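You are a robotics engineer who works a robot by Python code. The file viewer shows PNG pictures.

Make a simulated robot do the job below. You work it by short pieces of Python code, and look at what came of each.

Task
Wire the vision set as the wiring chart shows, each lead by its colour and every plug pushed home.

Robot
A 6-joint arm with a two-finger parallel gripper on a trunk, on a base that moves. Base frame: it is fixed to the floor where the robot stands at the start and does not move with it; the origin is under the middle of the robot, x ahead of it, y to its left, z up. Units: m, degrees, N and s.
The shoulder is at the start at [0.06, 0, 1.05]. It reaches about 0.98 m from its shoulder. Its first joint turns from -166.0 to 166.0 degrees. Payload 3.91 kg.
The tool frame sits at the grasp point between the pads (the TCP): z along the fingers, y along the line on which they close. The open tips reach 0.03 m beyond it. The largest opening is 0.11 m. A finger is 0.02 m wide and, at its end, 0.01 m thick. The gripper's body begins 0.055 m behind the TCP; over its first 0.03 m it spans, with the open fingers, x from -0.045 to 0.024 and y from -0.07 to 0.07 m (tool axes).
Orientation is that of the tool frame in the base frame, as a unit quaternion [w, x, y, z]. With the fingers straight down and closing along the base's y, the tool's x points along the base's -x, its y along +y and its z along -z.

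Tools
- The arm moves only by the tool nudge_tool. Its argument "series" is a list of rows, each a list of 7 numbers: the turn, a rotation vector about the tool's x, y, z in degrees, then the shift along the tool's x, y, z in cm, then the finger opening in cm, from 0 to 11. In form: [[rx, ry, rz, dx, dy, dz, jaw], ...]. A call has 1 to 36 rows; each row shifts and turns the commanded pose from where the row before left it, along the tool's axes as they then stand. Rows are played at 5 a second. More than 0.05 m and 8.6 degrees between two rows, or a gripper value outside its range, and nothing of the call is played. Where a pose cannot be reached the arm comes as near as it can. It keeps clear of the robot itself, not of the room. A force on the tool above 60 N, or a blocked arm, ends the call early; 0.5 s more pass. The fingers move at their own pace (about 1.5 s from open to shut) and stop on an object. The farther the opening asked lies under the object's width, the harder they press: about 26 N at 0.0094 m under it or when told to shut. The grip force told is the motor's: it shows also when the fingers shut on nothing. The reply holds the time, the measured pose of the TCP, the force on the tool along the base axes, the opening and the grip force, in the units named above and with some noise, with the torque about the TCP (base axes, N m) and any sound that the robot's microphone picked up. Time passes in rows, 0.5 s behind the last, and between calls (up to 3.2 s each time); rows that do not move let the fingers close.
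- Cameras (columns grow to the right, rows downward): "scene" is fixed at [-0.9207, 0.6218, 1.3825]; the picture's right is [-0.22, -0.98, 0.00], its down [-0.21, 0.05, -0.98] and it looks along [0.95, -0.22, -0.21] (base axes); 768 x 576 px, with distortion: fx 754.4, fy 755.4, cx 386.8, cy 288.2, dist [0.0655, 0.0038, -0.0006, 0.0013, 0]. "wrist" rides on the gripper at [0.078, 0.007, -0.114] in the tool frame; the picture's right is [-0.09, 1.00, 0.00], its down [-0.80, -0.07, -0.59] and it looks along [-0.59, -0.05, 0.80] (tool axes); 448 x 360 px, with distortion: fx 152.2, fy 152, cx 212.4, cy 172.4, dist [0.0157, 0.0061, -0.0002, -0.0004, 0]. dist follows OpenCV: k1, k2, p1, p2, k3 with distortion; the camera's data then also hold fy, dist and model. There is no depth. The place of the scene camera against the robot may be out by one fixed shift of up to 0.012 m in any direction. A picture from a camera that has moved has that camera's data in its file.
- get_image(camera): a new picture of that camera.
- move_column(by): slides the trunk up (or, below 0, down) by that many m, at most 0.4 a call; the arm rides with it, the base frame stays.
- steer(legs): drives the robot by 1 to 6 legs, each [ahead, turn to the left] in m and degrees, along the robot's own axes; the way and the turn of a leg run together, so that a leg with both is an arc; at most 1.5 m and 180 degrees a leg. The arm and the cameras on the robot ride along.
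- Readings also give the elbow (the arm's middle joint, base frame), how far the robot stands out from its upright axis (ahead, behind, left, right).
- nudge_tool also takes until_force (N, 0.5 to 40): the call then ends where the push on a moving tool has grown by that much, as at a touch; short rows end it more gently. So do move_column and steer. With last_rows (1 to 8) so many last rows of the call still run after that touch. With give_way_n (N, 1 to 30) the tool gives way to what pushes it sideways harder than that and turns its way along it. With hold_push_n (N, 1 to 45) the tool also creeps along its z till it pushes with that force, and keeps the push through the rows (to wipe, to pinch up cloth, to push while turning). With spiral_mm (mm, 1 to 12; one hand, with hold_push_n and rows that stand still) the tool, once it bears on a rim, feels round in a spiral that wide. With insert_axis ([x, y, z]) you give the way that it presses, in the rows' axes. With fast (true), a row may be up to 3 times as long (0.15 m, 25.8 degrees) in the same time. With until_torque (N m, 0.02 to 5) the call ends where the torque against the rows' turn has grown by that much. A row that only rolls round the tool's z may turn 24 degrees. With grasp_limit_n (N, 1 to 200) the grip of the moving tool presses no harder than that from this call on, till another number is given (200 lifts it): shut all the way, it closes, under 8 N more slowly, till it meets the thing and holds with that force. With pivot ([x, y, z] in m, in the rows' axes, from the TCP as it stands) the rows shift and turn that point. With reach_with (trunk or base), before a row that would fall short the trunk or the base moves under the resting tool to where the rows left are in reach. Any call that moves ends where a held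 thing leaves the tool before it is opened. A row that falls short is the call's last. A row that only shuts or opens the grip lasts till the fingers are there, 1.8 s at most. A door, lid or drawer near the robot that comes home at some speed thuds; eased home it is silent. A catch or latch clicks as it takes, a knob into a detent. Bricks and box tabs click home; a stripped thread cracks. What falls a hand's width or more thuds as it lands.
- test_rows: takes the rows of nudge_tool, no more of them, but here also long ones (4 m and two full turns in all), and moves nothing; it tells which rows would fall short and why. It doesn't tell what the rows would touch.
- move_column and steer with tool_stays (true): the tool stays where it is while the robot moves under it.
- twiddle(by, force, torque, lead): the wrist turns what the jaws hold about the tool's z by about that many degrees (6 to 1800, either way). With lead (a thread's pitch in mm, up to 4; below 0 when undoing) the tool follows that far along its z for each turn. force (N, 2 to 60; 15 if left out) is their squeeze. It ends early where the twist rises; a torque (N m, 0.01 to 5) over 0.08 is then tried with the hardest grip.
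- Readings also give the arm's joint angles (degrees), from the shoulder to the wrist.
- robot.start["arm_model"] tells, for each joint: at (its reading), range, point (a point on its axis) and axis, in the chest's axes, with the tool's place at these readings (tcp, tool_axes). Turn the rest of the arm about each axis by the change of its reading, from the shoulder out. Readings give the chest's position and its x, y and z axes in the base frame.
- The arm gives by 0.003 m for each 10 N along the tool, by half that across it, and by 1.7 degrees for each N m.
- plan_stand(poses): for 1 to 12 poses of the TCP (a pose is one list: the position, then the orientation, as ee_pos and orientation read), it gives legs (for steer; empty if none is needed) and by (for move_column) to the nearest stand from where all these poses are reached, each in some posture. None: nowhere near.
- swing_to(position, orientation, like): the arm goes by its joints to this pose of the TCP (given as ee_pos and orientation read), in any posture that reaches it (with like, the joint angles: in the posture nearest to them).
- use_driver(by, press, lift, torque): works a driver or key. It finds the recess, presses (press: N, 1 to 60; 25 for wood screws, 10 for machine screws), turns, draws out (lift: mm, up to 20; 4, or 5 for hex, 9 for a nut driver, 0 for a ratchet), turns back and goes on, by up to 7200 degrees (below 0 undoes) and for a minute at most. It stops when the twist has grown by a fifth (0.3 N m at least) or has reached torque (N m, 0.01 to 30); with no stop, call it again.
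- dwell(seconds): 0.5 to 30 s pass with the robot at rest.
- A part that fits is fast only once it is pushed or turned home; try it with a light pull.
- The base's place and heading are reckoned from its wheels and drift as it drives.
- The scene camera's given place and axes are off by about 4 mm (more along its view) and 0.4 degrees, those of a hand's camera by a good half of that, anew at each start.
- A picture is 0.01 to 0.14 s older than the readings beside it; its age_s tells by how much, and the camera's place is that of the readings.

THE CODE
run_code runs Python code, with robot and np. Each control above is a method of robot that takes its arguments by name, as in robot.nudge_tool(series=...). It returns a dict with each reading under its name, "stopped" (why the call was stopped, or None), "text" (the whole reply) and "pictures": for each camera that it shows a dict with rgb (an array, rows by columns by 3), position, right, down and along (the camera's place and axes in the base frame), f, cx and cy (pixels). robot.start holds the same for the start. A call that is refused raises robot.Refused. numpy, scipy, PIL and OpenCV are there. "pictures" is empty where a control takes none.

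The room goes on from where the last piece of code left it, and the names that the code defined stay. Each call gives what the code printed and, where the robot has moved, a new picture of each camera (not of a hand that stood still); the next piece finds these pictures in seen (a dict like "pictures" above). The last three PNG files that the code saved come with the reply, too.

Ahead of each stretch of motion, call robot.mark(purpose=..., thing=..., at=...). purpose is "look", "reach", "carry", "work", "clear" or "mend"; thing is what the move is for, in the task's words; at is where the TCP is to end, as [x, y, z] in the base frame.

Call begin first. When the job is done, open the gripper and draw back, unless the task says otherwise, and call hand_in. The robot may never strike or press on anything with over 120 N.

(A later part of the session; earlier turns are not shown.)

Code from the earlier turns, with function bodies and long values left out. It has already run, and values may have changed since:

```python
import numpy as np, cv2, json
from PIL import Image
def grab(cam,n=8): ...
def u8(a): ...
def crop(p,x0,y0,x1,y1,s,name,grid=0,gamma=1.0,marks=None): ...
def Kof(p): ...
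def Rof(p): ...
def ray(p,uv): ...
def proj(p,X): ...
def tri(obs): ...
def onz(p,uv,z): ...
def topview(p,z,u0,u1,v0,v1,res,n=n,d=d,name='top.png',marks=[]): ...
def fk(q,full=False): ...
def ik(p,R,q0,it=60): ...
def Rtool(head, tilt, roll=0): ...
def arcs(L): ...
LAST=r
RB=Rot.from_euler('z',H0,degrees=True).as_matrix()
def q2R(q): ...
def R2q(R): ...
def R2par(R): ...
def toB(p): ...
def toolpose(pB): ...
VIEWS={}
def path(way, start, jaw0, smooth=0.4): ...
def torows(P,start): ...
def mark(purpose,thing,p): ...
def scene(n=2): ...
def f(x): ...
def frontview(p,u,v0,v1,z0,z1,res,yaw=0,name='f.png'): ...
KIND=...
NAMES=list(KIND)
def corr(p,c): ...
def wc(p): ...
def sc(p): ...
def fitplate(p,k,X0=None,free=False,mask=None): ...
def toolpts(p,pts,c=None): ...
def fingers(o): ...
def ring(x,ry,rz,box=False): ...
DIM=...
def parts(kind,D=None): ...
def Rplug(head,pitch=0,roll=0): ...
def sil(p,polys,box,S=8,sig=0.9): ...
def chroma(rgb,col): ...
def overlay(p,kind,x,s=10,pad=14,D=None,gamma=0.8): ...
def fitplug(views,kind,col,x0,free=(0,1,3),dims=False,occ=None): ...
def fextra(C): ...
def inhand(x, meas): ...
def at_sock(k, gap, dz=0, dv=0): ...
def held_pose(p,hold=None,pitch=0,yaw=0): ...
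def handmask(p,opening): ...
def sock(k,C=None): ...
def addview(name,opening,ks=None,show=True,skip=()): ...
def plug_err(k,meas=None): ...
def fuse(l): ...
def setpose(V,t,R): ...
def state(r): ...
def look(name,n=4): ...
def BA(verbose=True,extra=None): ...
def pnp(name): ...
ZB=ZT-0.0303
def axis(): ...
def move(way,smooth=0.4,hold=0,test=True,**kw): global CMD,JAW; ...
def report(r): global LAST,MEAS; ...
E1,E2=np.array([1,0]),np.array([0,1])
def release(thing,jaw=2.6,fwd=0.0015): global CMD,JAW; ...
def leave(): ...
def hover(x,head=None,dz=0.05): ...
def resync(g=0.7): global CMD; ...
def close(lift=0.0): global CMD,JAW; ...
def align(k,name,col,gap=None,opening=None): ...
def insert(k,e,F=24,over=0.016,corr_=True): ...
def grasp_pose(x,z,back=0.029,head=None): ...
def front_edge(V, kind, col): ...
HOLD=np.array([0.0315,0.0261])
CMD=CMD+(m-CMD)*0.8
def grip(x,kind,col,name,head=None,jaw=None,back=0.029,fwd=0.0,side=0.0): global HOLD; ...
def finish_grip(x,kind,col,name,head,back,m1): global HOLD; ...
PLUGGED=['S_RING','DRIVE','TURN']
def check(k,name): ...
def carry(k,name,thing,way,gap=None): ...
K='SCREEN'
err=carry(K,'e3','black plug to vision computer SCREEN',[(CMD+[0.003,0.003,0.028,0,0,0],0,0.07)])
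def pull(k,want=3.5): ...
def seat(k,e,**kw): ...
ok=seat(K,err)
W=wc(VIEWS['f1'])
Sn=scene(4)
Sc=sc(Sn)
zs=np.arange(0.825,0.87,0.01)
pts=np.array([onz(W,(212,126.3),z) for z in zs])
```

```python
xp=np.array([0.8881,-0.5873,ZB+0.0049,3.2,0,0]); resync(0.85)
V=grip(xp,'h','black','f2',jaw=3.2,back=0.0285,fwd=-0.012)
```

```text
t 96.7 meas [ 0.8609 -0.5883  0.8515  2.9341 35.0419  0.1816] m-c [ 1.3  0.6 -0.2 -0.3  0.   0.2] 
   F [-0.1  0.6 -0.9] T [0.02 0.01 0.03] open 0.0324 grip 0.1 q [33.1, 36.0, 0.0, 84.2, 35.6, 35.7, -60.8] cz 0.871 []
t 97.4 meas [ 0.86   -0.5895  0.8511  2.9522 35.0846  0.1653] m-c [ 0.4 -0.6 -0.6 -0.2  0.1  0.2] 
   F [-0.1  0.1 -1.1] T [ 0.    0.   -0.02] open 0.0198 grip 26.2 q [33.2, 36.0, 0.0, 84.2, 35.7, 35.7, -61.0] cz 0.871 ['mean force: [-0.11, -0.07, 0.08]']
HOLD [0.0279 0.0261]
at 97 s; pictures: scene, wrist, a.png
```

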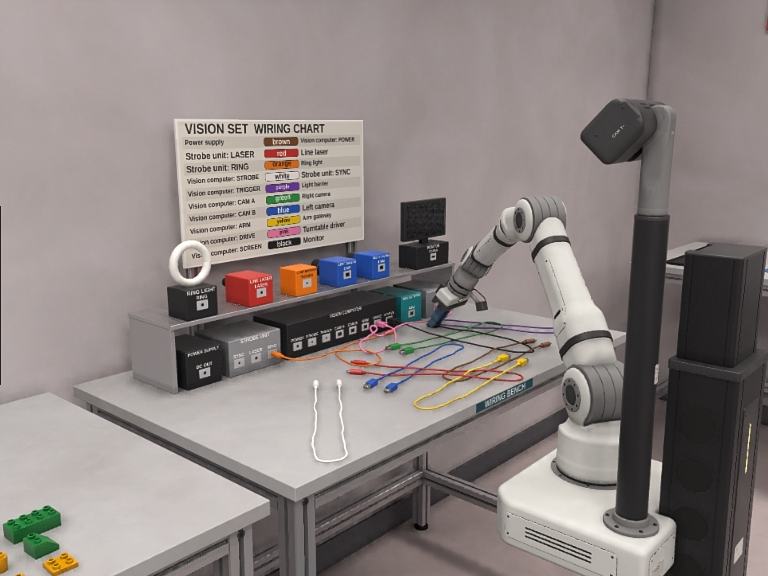

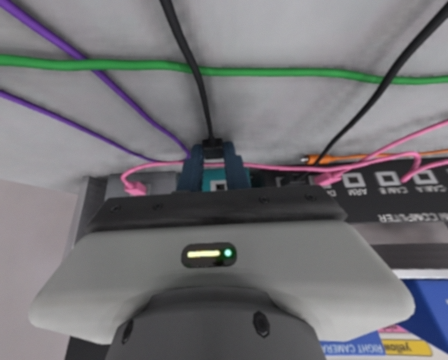

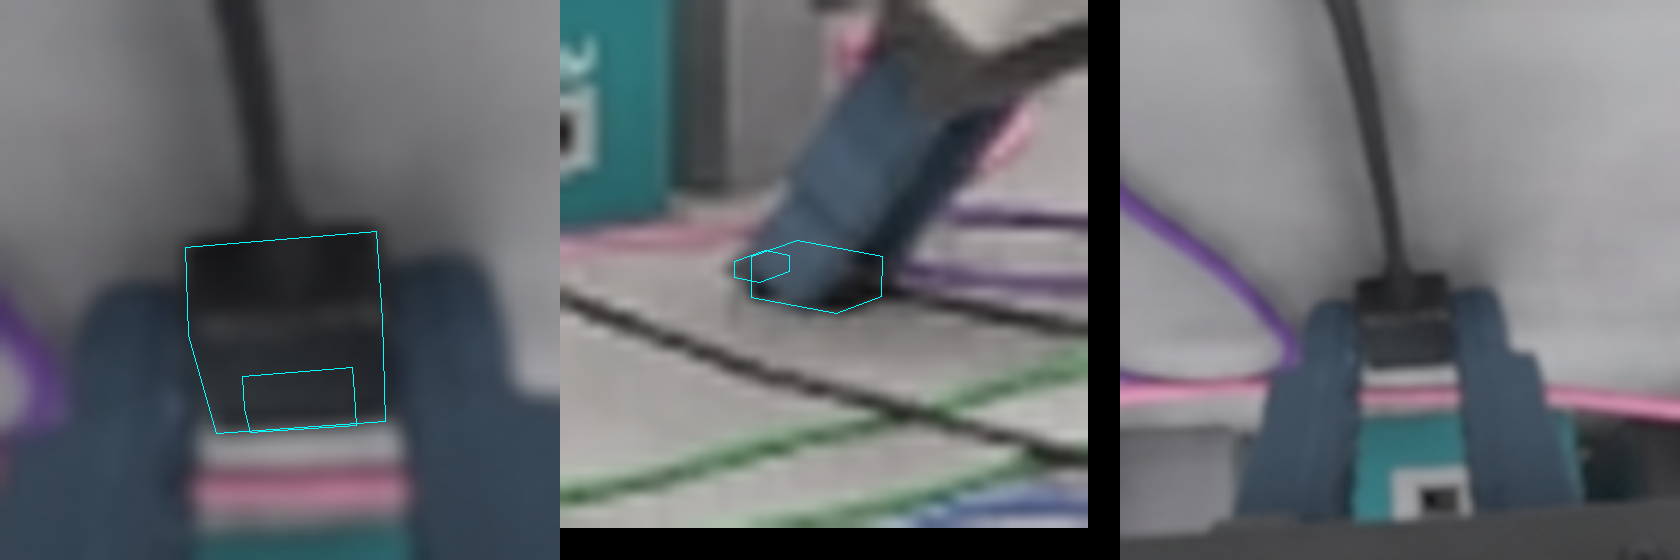

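```python
K='MON'; pre=at_sock(K,0.035,0.008,0.062)
mark('carry','black plug to monitor',at_sock(K,0.012))
r=move([(CMD+[-0.018,0,0.006,0,0,0],0,0.06),([0.835,-0.59,0.90,2,35,0],0,0.12),([0.86,-0.605,1.01,0,35,0],0,0.15),(pre,0,0.1)])
V=look('f3'); addview('f3',0.02,skip=PLUGGED); BA()
crop(V,100,60,448,200,5,'c.png',20,gamma=0.8,marks=[proj(wc(V),sock(j)) for j in NAMES]);
```

```text
t 100.1 meas [ 0.8854 -0.6169  1.0333 -0.9046 34.8443  0.199 ] m-c [ 0.1 -0.  -0.2  0.1 -0.2  0.2] 
   F [-1.   0.3 -0.4] T [-0.07 -0.03  0.01] open 0.0198 grip 25.7 q [33.4, 36.0, 0.0, 55.4, 20.9, 59.9, -38.2] cz 0.871 []
CAMB(0.2,-0.1|6) ARM(-0.0,-0.0|7) GATE(-0.2,0.3|5) RCAM(-0.4,-0.0|3)
rms 0.35 u0,yaw,zl,zu [ 0.9529 -0.9758  0.849   0.9993] [0.0003 0.0432 0.0007 0.0007] du 0.0023 
cam [-0.97 -0.47  0.99 -0.02 -0.07  0.06] [0.19 0.62 0.32 0.08 0.05 0.03] sc [-20.76   6.14  10.99  -0.13  -0.79  -0.34]
{'DC': 0.12, 'SYNC': 0.028, 'S_LASER': -0.0201, 'S_RING': -0.0682, 'POWER': -0.1473, 'STROBE': -0.1953, 'TRIGGER': -0.2434, 'CAMA': -0.2913, 'CAMB': -0.3392, 'ARM': -0.3871, 'DRIVE': -0.4352, 'SCREEN': -0.4832, 'GATE': -0.5801, 'TURN': -0.6952, 'RING': 0.1151, 'LASER': -0.0447, 'BARRIER': -0.1855, 'LCAM': -0.3247, 'RCAM': -0.4555, 'MON': -0.6799}
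at 100 s; pictures: scene, wrist, c.png
```

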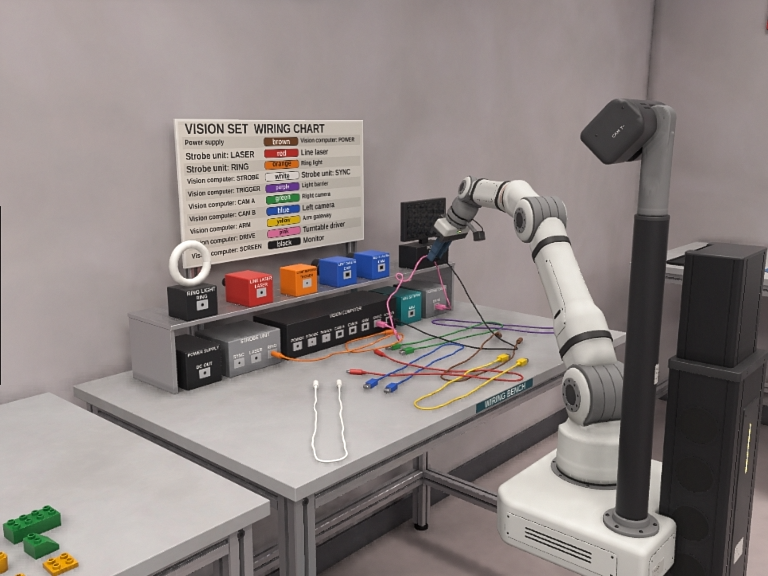

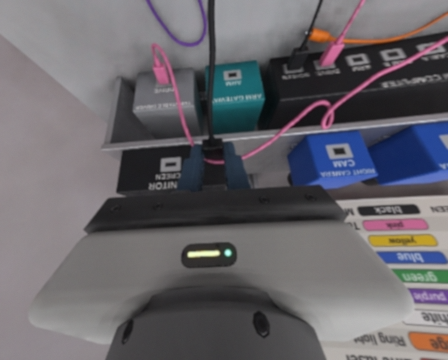

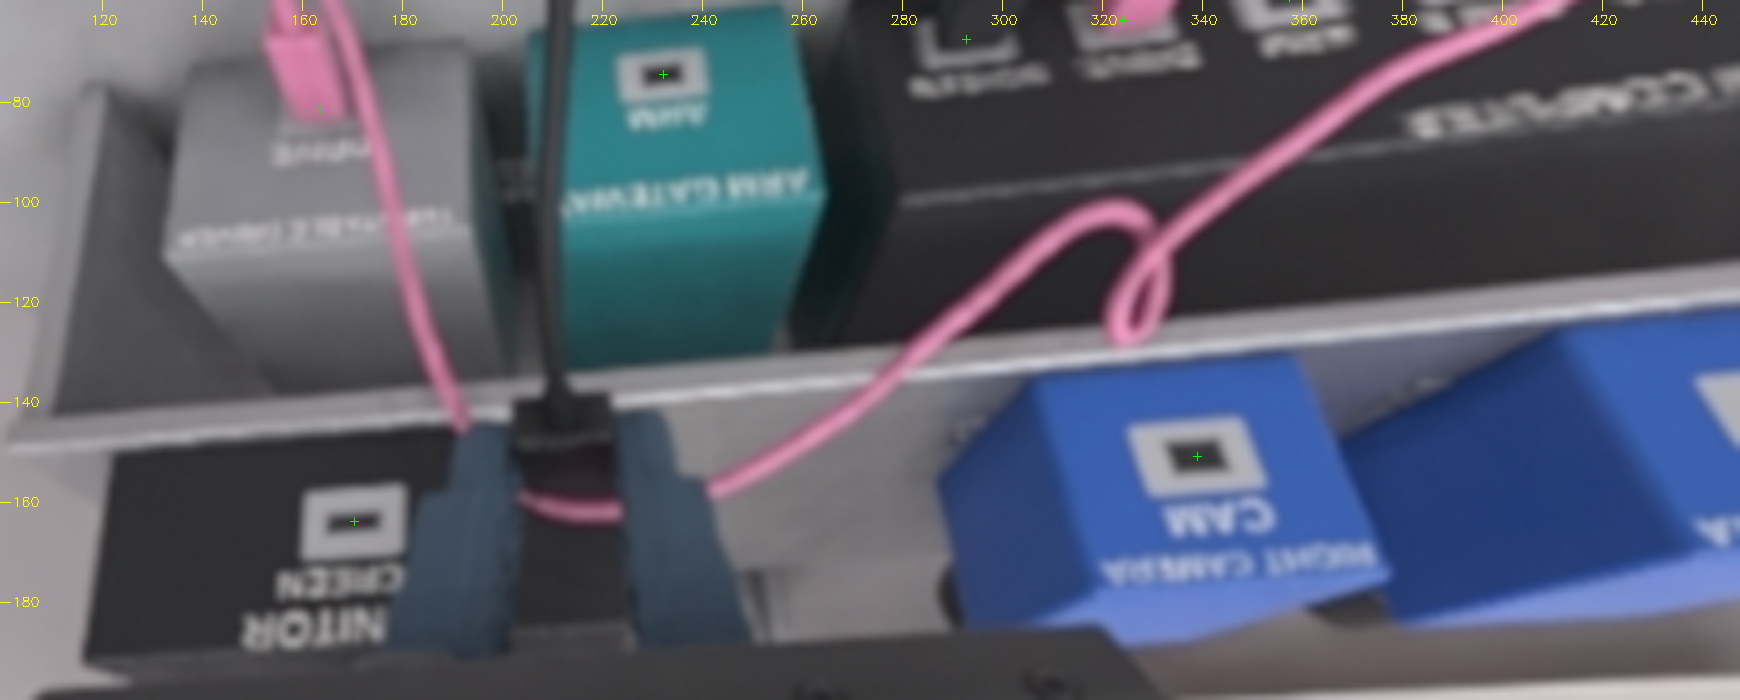

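```python
addview('f3',0.02,ks=['MON'])
Sn=scene(4); crop(Sn,340,230,560,420,7,'b.png',20);
```

```text
MON(-0.0,0.3|3)
at 100 s; pictures: b.png
```

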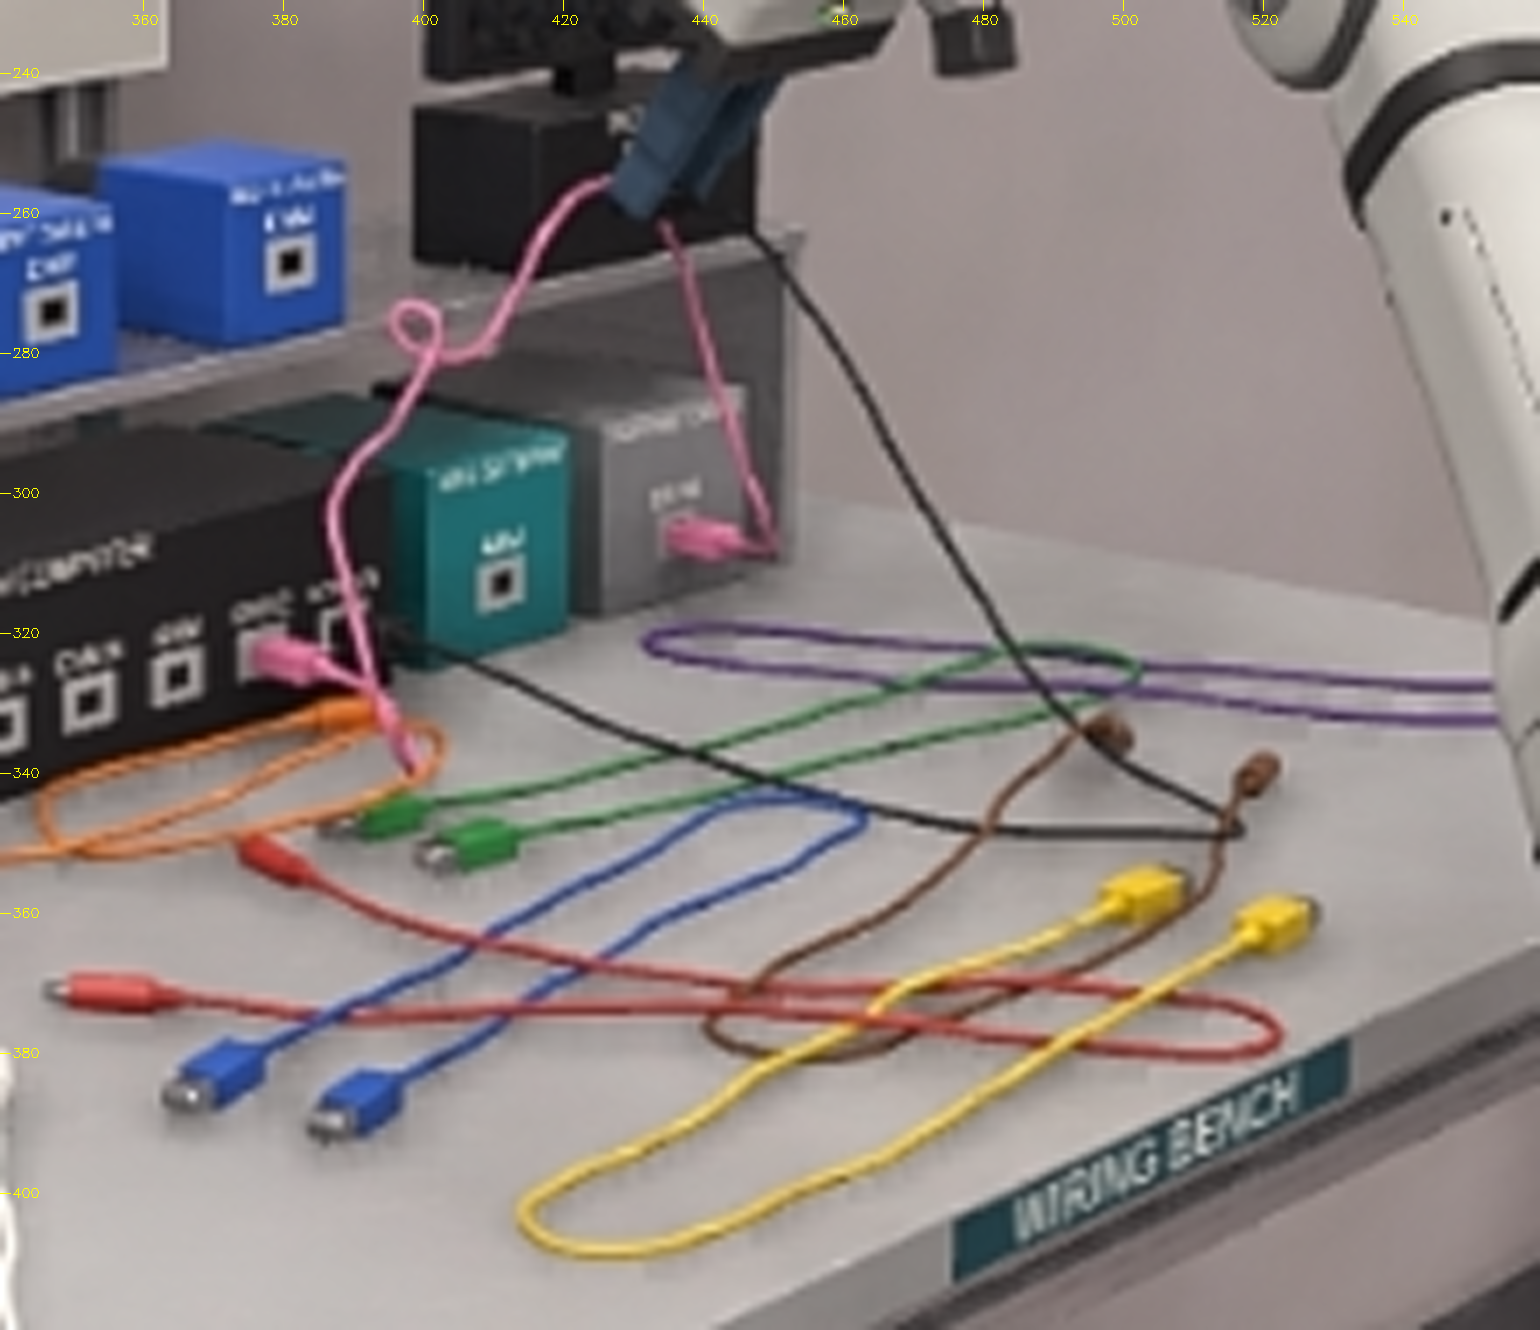

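```python
resync(0.7)
mark('mend','pink lead caught on the black plug',[0.82,-0.625,0.965])
r=move([([0.82,-0.625,0.965,-1,-8,0],0,0.1)])
Sn=scene(2); crop(Sn,340,230,560,420,7,'b.png',20);
```

```text
t 102.2 meas [ 0.8201 -0.6242  0.9652 -1.0213 -7.9505  0.0862] m-c [ 0.1  0.8  0.2 -0.   0.   0.1] 
   F [-0.2 -0.2  0.6] T [-0.01 -0.    0.  ] open 0.0198 grip 25.9 q [30.5, 56.2, 0.0, 23.1, -4.0, 107.7, -30.3] cz 0.871 []
at 102 s; pictures: scene, wrist, b.png
```

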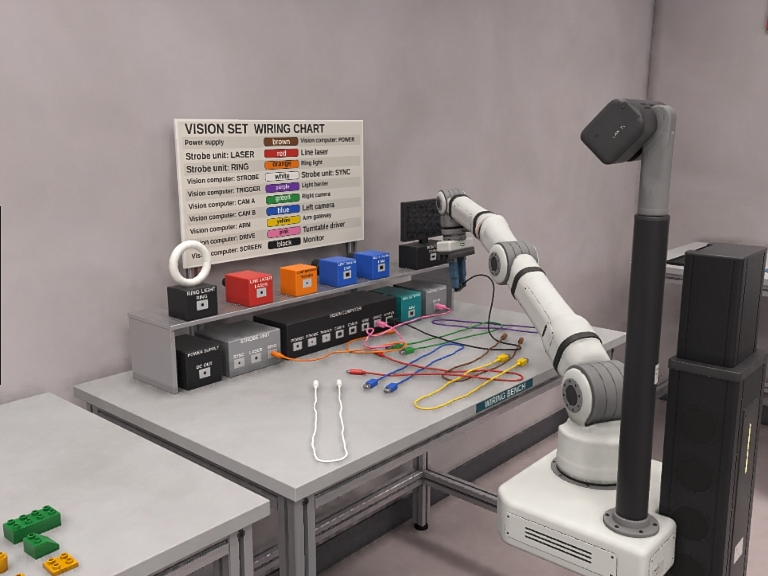

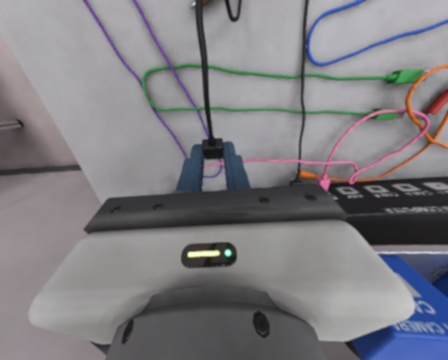

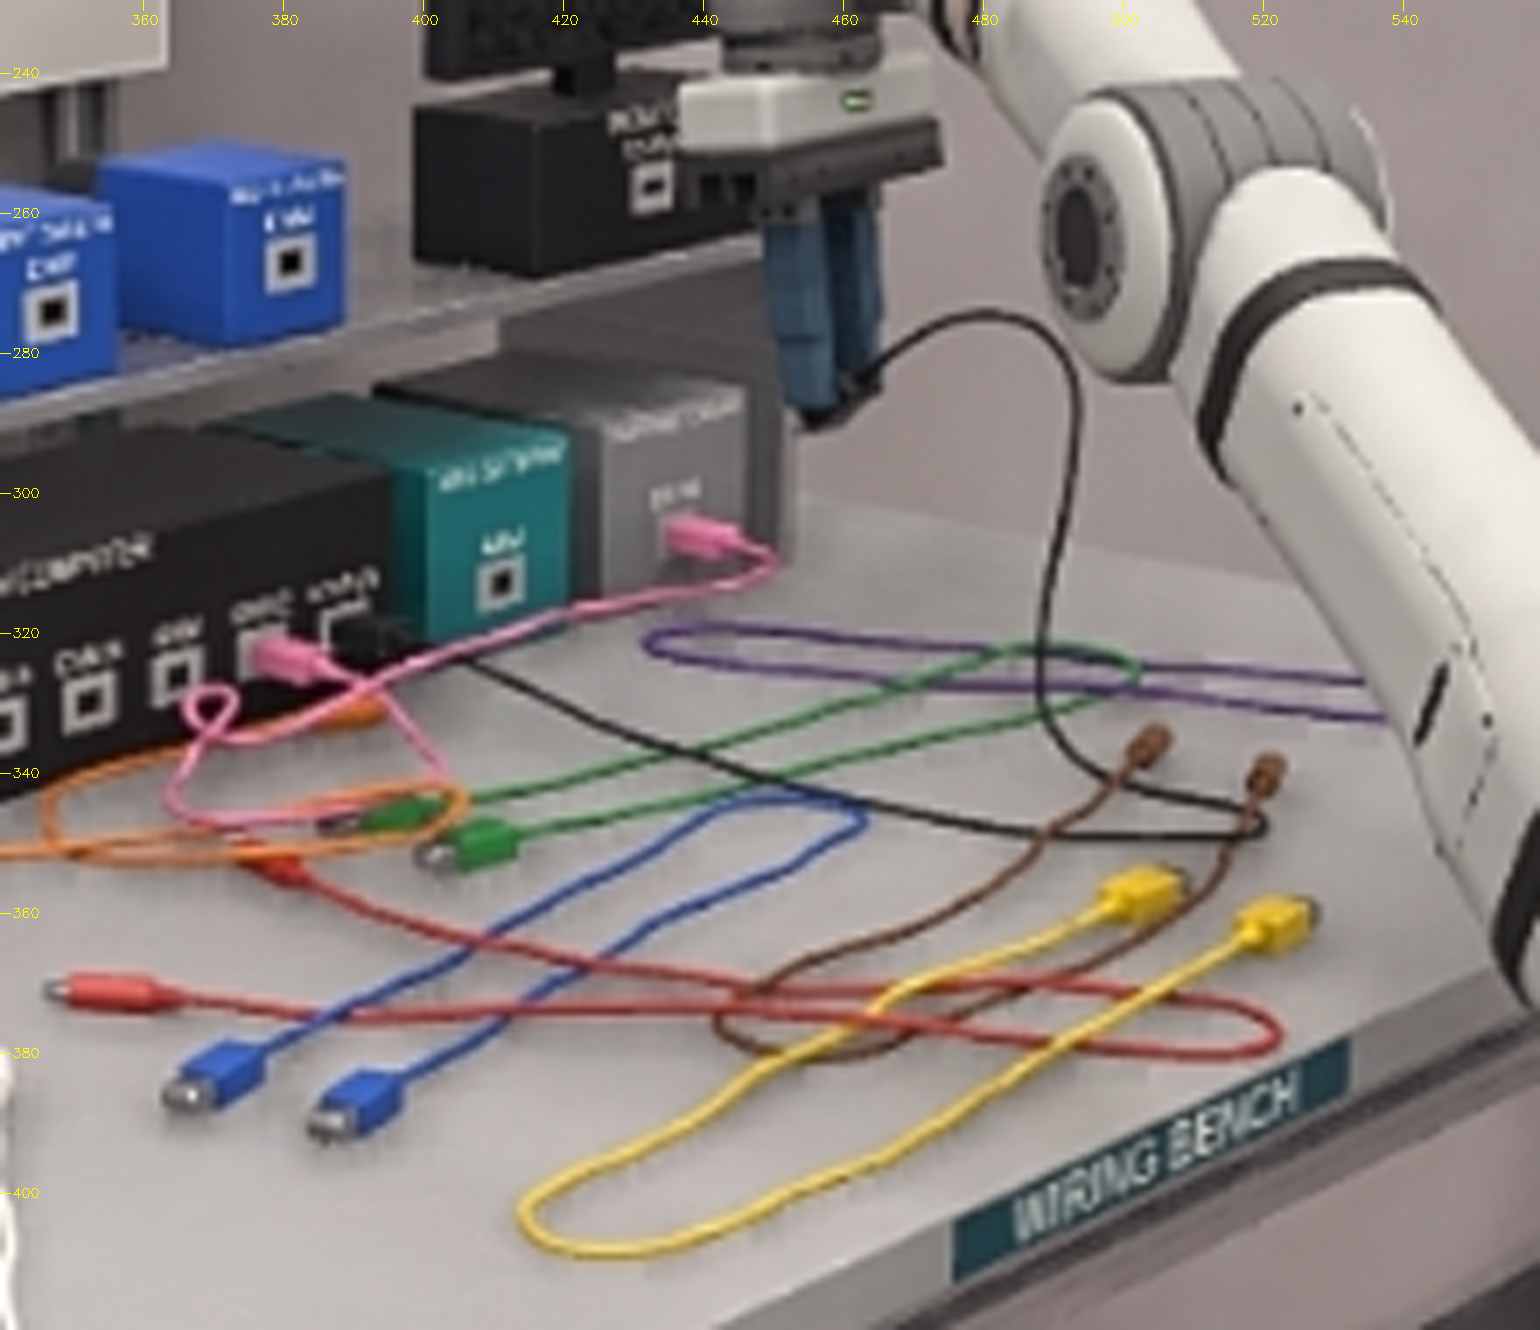

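```python
V=look('f4',5); crop(V,280,40,448,200,8,'b.png',20)
resync(0.6)
err=carry(K,'f5','black plug to monitor',[([0.865,-0.668,1.025,-1,33,0],0,0.12)])
```

```text
t 105.2 meas [ 0.9084 -0.6792  1.0266 -1.1815 34.941  -0.1501] m-c [ 0.1  0.   1.1 -0.2 -0.1 -0.2] 
   F [ 0.4 -0.   0.5] T [-0.01  0.02  0.  ] open 0.0198 grip 25.5 q [36.6, 50.0, 0.0, 31.0, 20.5, 70.4, -37.4] cz 0.871 []
GATE(-0.4,0.4|3) RCAM(-0.5,0.2|4)
   MON: gap 11.9 side -0.1 up 1.1 mm, yaw -0.2 pitch -0.1
   pnp 2 [-0.15  0.21 -0.11 -0.    0.    0.02]
   MON: gap 12.1 side 0.1 up 1.0 mm, yaw -0.2 pitch -0.1
at 105 s; pictures: scene, wrist, b.png, a.png
```

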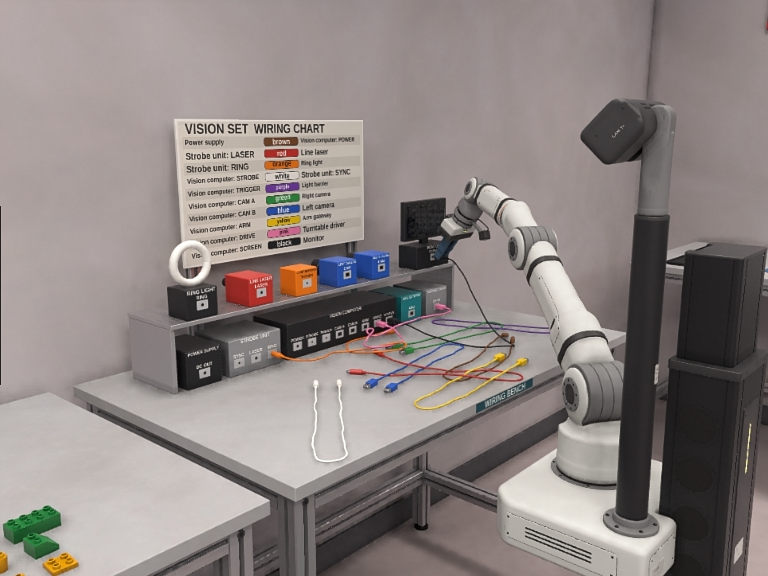

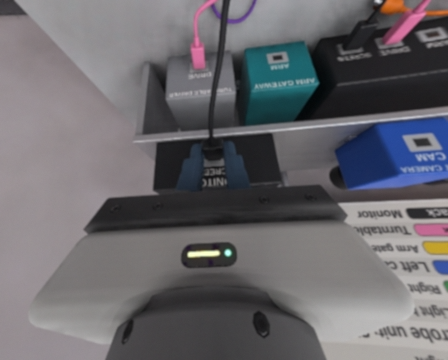

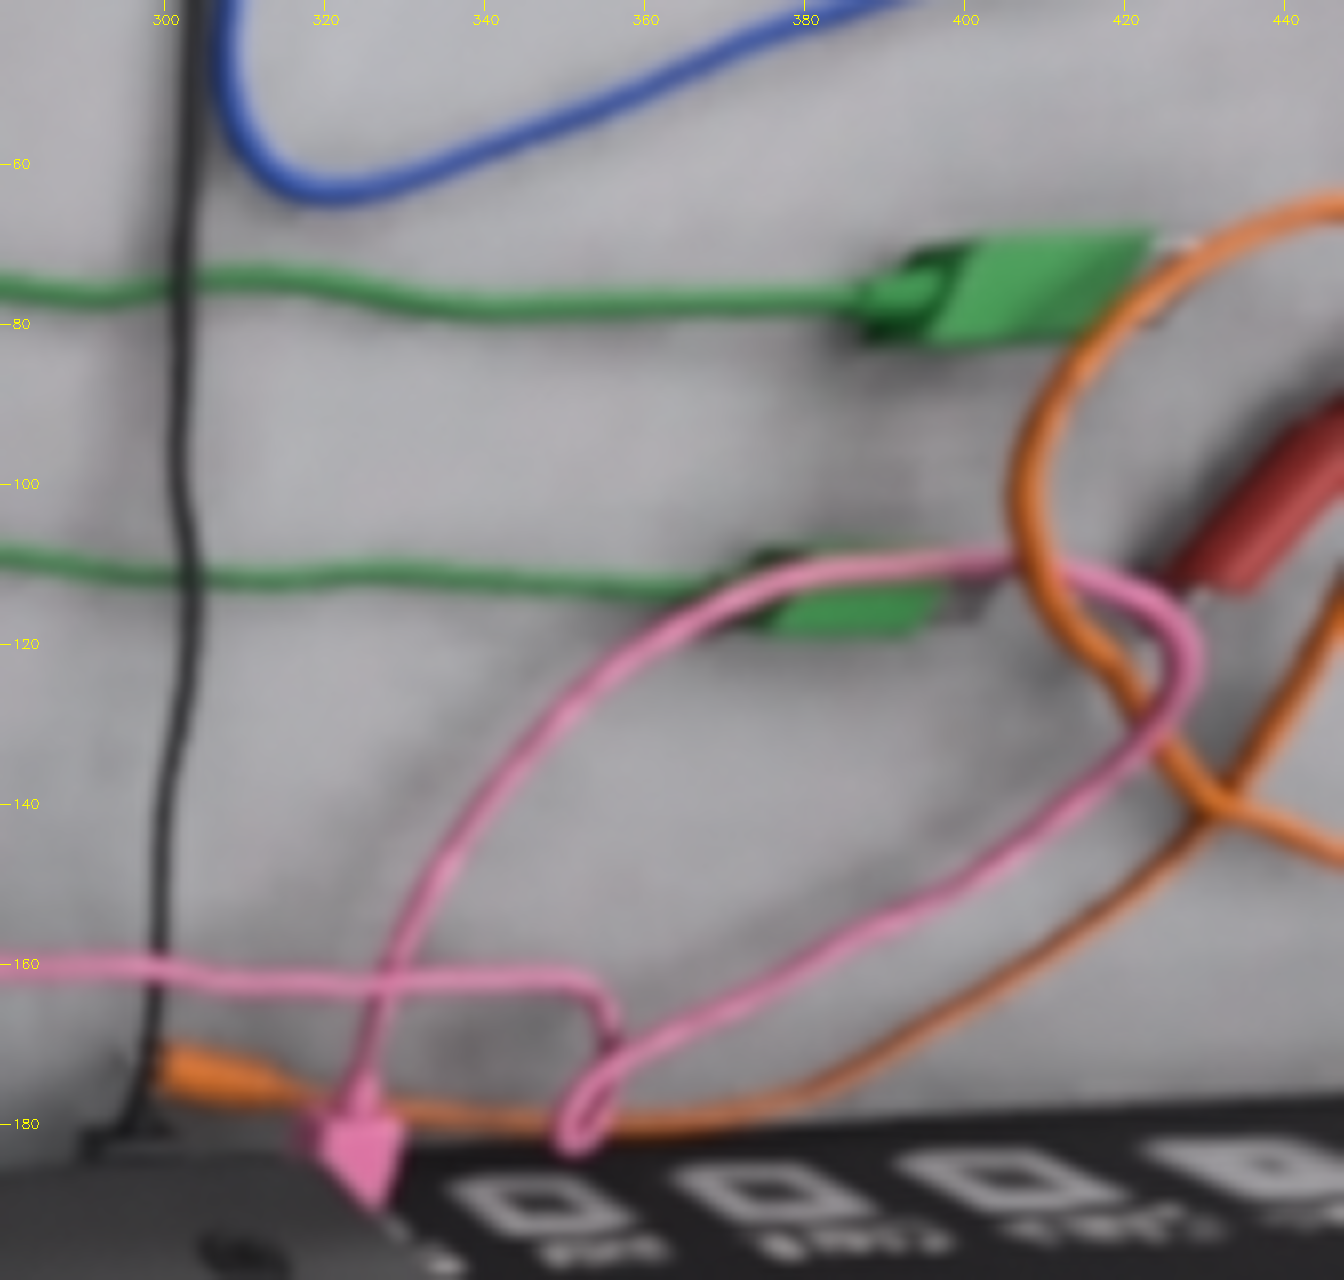

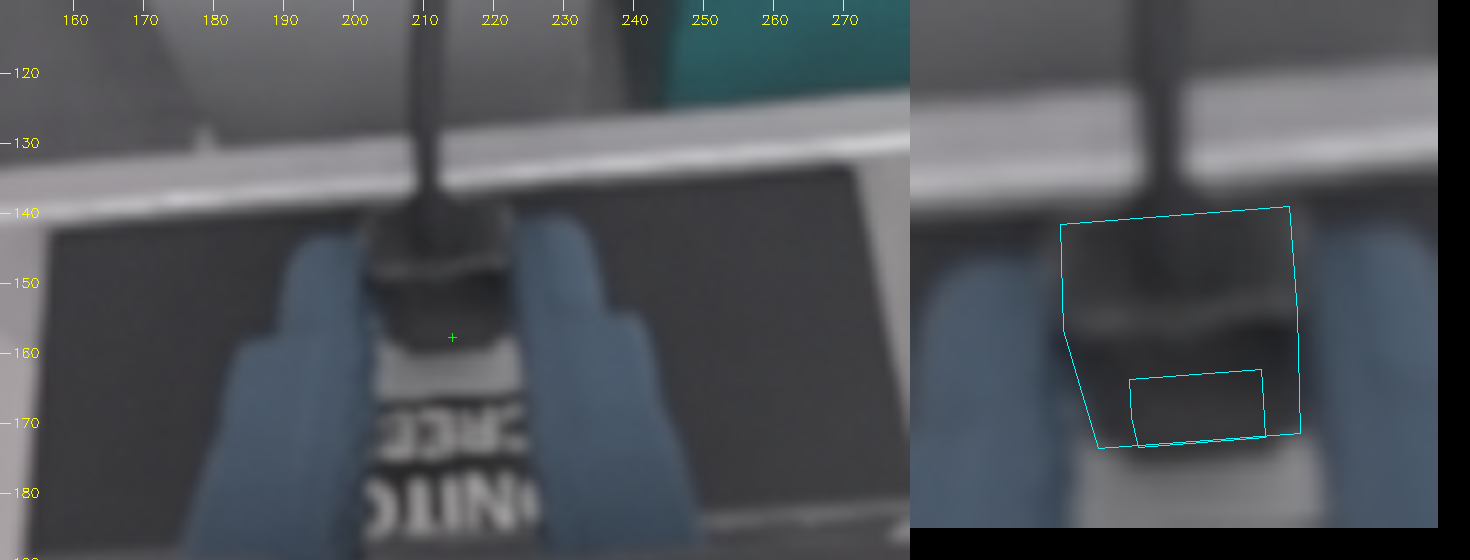

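```python
ok=seat(K,err,over=0.012)
```

```text
Traceback (most recent call last):
  File "code50", line 2, in <module>
    ok=seat(K,err,over=0.012)
  File "code43", line 6, in seat
    insert(k,e,**kw)
    ~~~~~~^^^^^^^^^^
  File "code32", line 8, in insert
    r=move(way,until_force=F,smooth=0.2); print('   heard:',r.get('heard')); return plug_err(k)
  File "code23", line 11, in move
    if 'every row is in reach' not in t['text']: raise Exception(t['text'])
                                                 ^^^^^^^^^^^^^^^^^^^^^^^^^^
Exception: would fall short: row 11 (row 11: the arm is stretched; short by 0.003 m and 0.0 degrees; the last pose is in reach with the trunk moved by 0.05 m; with reach_with the robot looks for a place from which the rows are in reach)
at 105 s; pictures: scene, wrist
```

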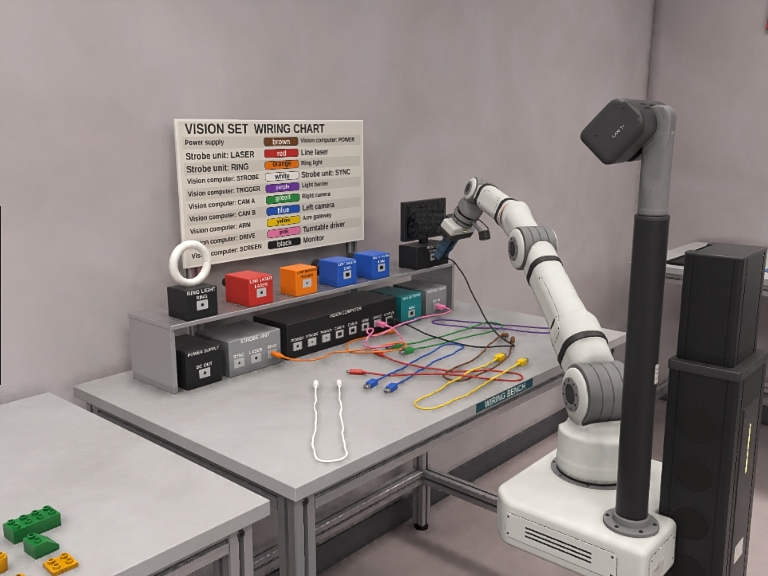

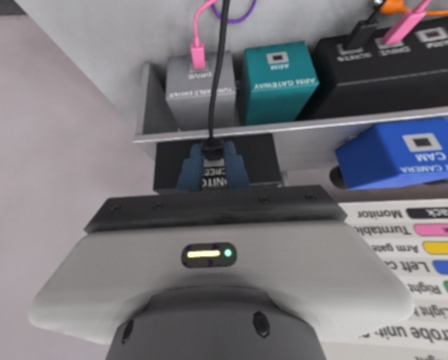

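```python
mark('work','black plug into monitor',at_sock(K,0))
r=robot.move_column(by=0.03,tool_stays=True); report(r); resync(0.8)
err=check(K,'f6')
```

```text
t 106.5 meas [ 0.9086 -0.6791  1.0266 -1.1849 34.9103 -0.1195] m-c [ 0.4  0.1  1.1 -0.2 -0.1 -0.1] 
   F [ 0.4 -0.3 -0.2] T [ 0.02 -0.02 -0.02] open 0.0198 grip 25.5 q [36.6, 48.1, 0.0, 39.0, 21.4, 64.8, -39.7] cz 0.8994 []
GATE(-0.1,0.4|3)
   MON: gap 11.7 side -0.1 up 1.1 mm, yaw -0.2 pitch -0.1
   pnp 1 [-0.12 -0.01 -0.09 -0.    0.01  0.  ]
   MON: gap 11.8 side -0.1 up 1.0 mm, yaw -0.2 pitch -0.1
at 106 s; pictures: scene, wrist, a.png
```

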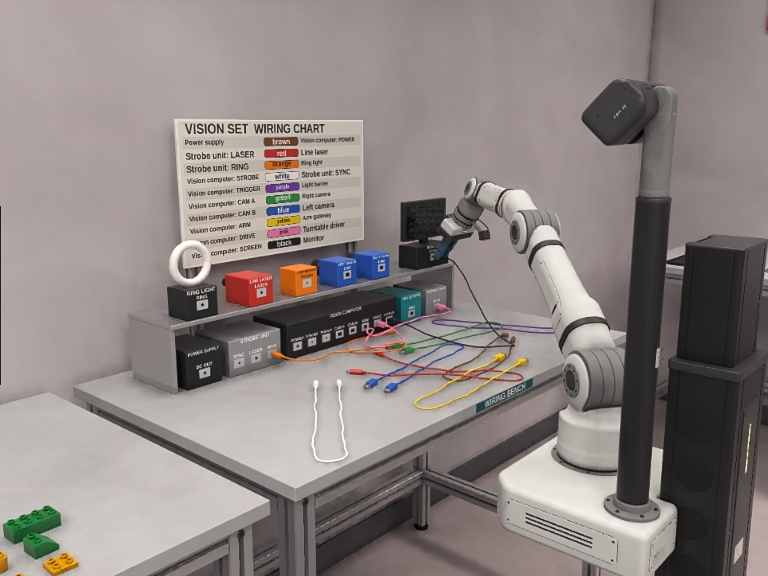

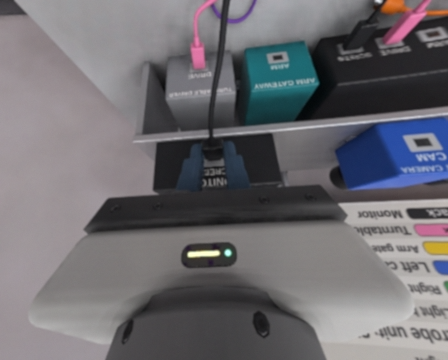

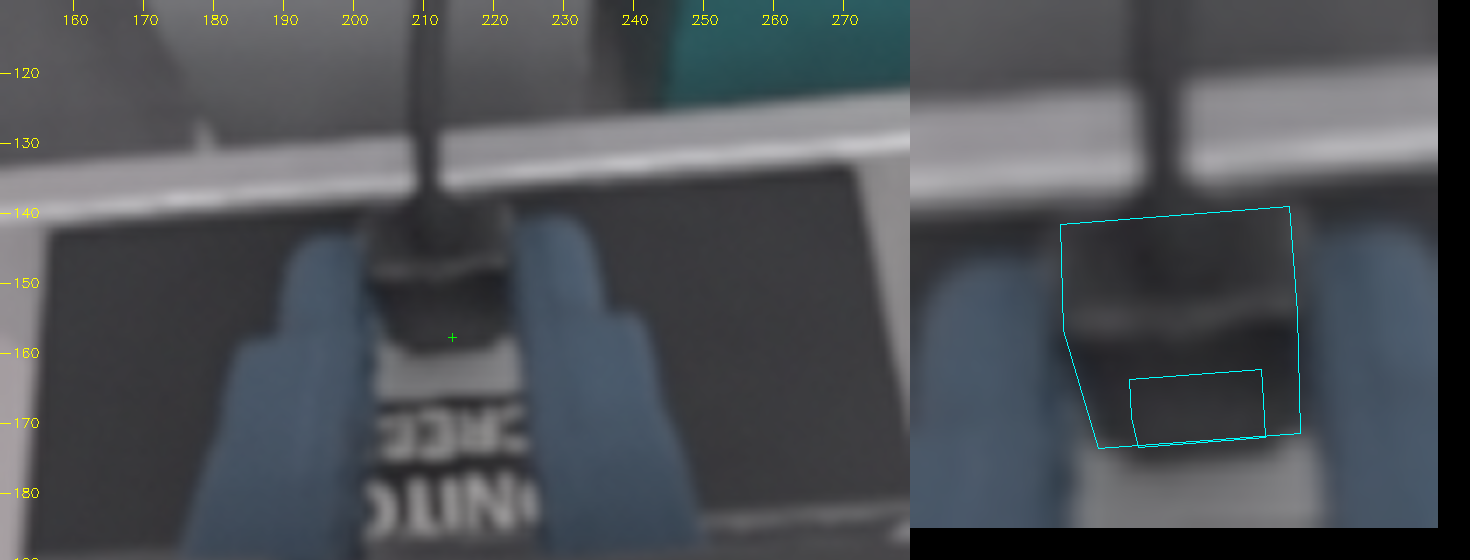

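```python
err[2]=0.9
ok=seat(K,err,over=0.014)
Sn=scene(5); crop(Sn,260,290,560,420,6,'b.png',20)
topview(sc(Sn),ZB+0.004,0.42,1.0,-0.88,0.33,0.0007,n=E1,d=E2,name='c.png');
```

```text
t 109.5 meas [ 0.9198 -0.6795  1.026  -1.0437 34.0435  0.0378] m-c [ 0.  -0.3  0.5  0.  -0.9  0.1] 
   F [-6.5 -0.1  0.8] T [-0.05  0.11 -0.02] open 0.0198 grip 25.7 q [36.0, 52.3, 0.0, 31.2, 20.1, 68.8, -37.5] cz 0.9013 ['heard: snap', 'stopped in row 13: the force on the tool changed by as much as was asked; the commanded pose now lies on the r']
   heard: snap
   MON: gap 0.9 side -0.2 up 0.1 mm, yaw -0.1 pitch -1.0
t 110.5 meas [ 0.9196 -0.6792  1.0256 -1.1939 35.2816 -0.206 ] m-c [ 4.6 -0.   0.1 -0.1  0.3 -0.1] 
   F [ 4.3 -3.6  0.5] T [-0.07 -0.15 -0.09] open 0.0198 grip 26.5 q [36.1, 50.2, 0.0, 35.7, 21.1, 65.4, -38.8] cz 0.9011 ['mean force: [5.13, 0.09, 1.2]']
   MON: gap 0.5 side 0.0 up 0.2 mm, yaw -0.2 pitch 0.3
   PULL 4.2 N
at 111 s; pictures: scene, wrist, b.png, c.png
```

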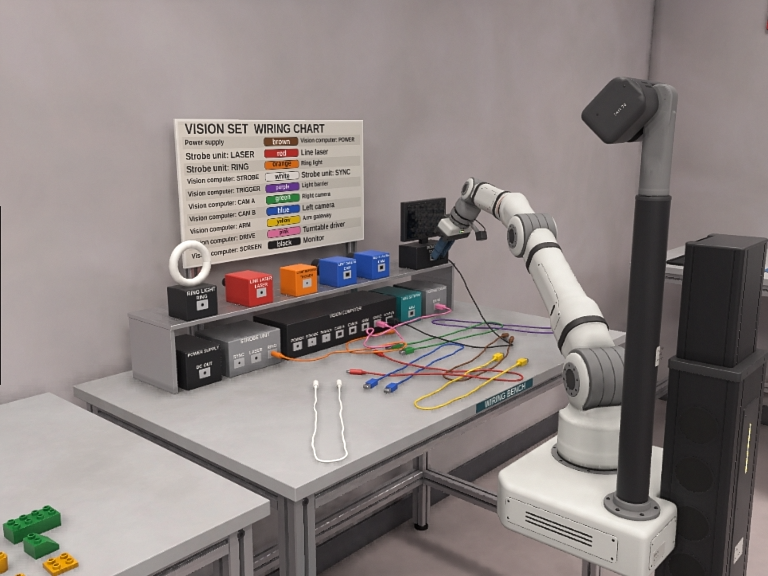

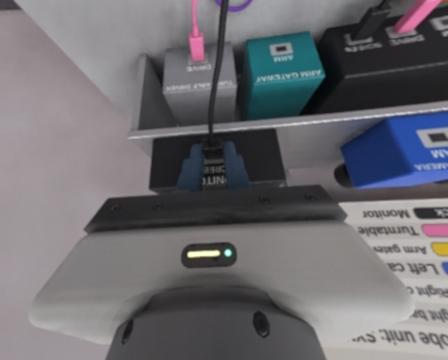

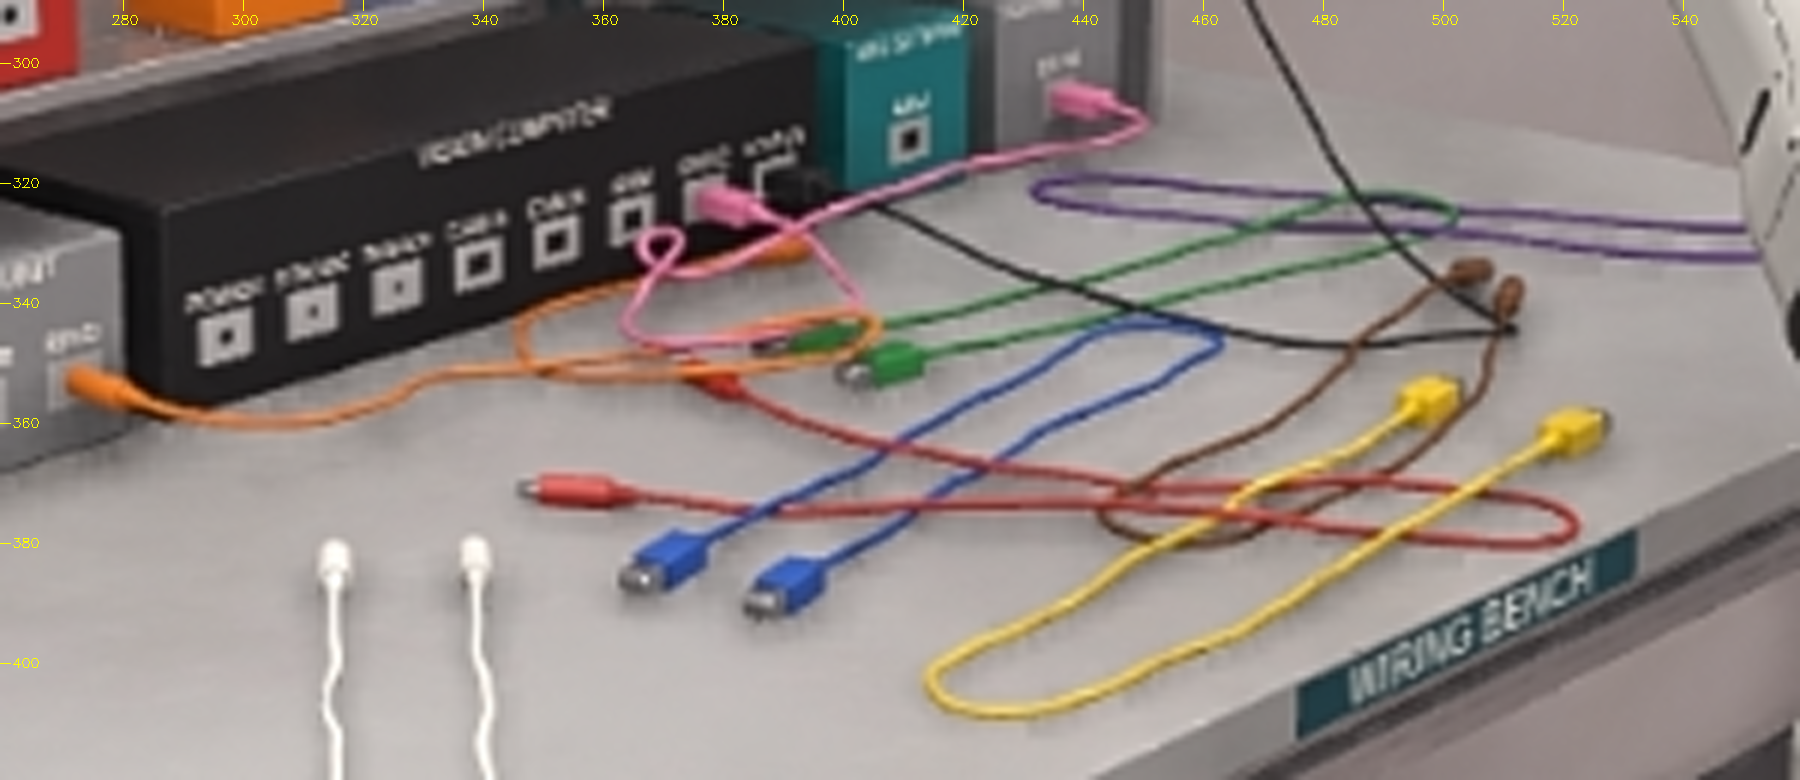

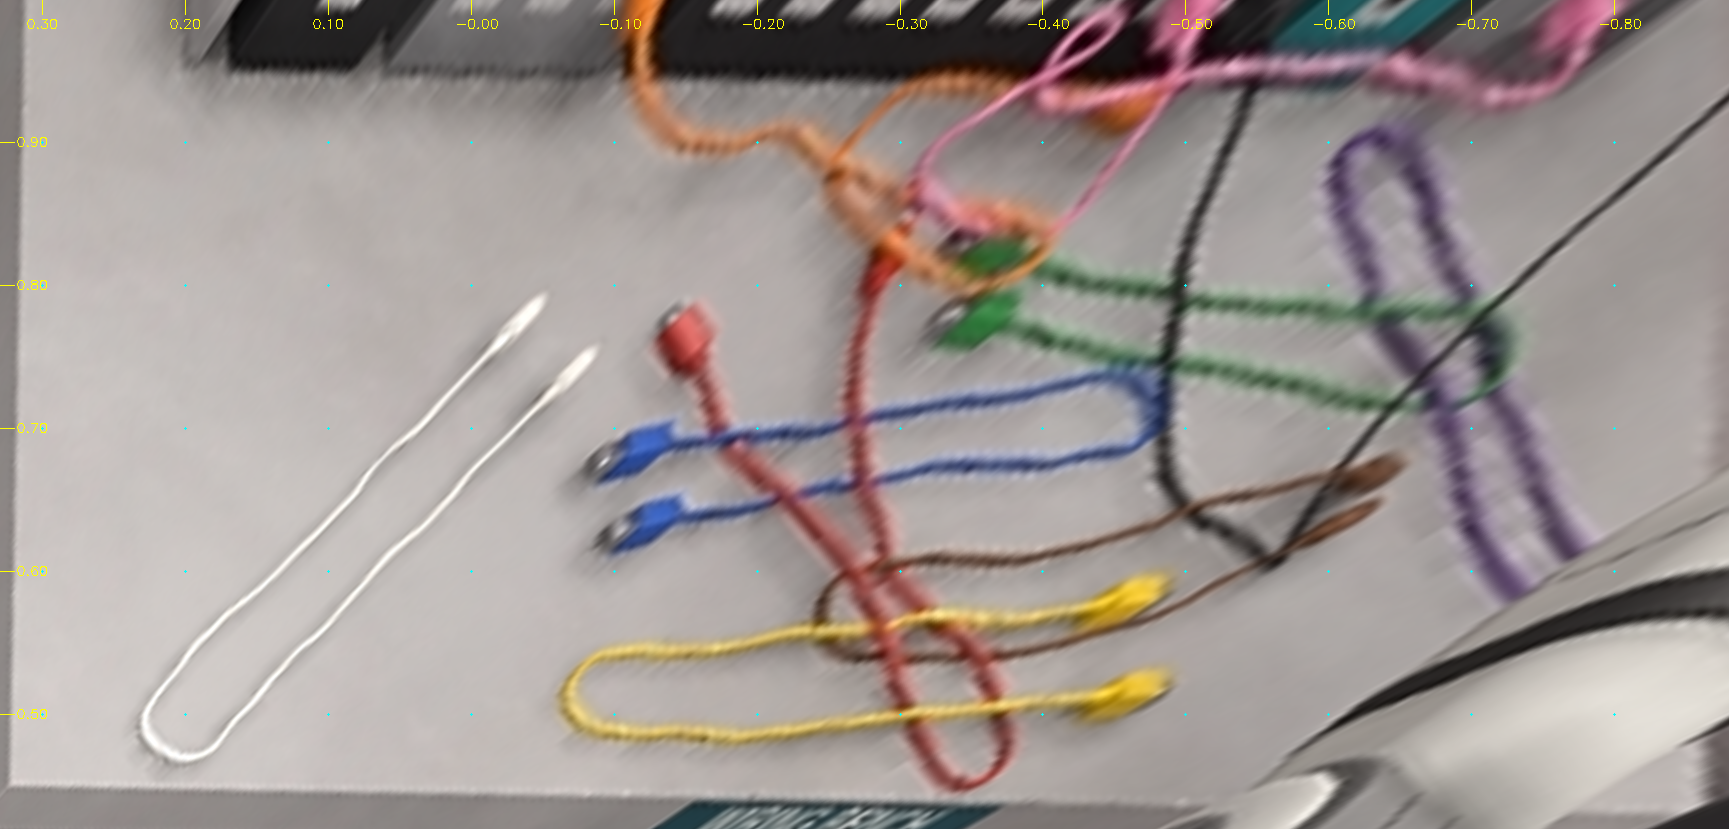

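```python
release('black plug',jaw=3.1,fwd=0.003); resync(0.6)
h=np.array([0.858,-0.292,0.915,68,35,0]); mark('reach','orange lead',h)
r=move([leave(),([0.86,-0.52,1.06,18,35,0],2.4,0.2),([0.85,-0.33,0.99,58,35,0],2.0,0.2),(h,2.0,0.13)])
V=look('g1'); addview('g1',0.02,skip=PLUGGED); Sn=scene(4)
crop(V,80,0,380,200,5,'a.png',20); crop(Sn,300,310,440,380,11,'b.png',10);
```

```text
t 111.3 meas [ 0.9196 -0.6788  1.0254 -1.1797 35.2934 -0.1778] m-c [ 1.5  0.4 -0.1 -0.1  0.3 -0.1] 
   F [-0.1  0.6  1.1] T [0. 0. 0.] open 0.0307 grip 0.1 q [36.0, 50.5, 0.0, 35.1, 21.0, 65.6, -38.6] cz 0.901 []
t 115.3 meas [ 0.8602 -0.2915  0.9147 68.0819 34.9401  0.1146] m-c [ 2.2  0.5 -0.3  0.1 -0.1  0.1] 
   F [0.5 0.2 0. ] T [ 0.01 -0.01 -0.01] open 0.0205 grip 0.0 q [13.2, 32.9, 0.0, 84.0, 39.3, 63.4, -99.4] cz 0.901 []
TRIGGER(0.9,0.1|4) CAMA(1.3,-0.1|4) CAMB(1.4,-0.1|4)
at 115 s; pictures: scene, wrist, a.png, b.png
```

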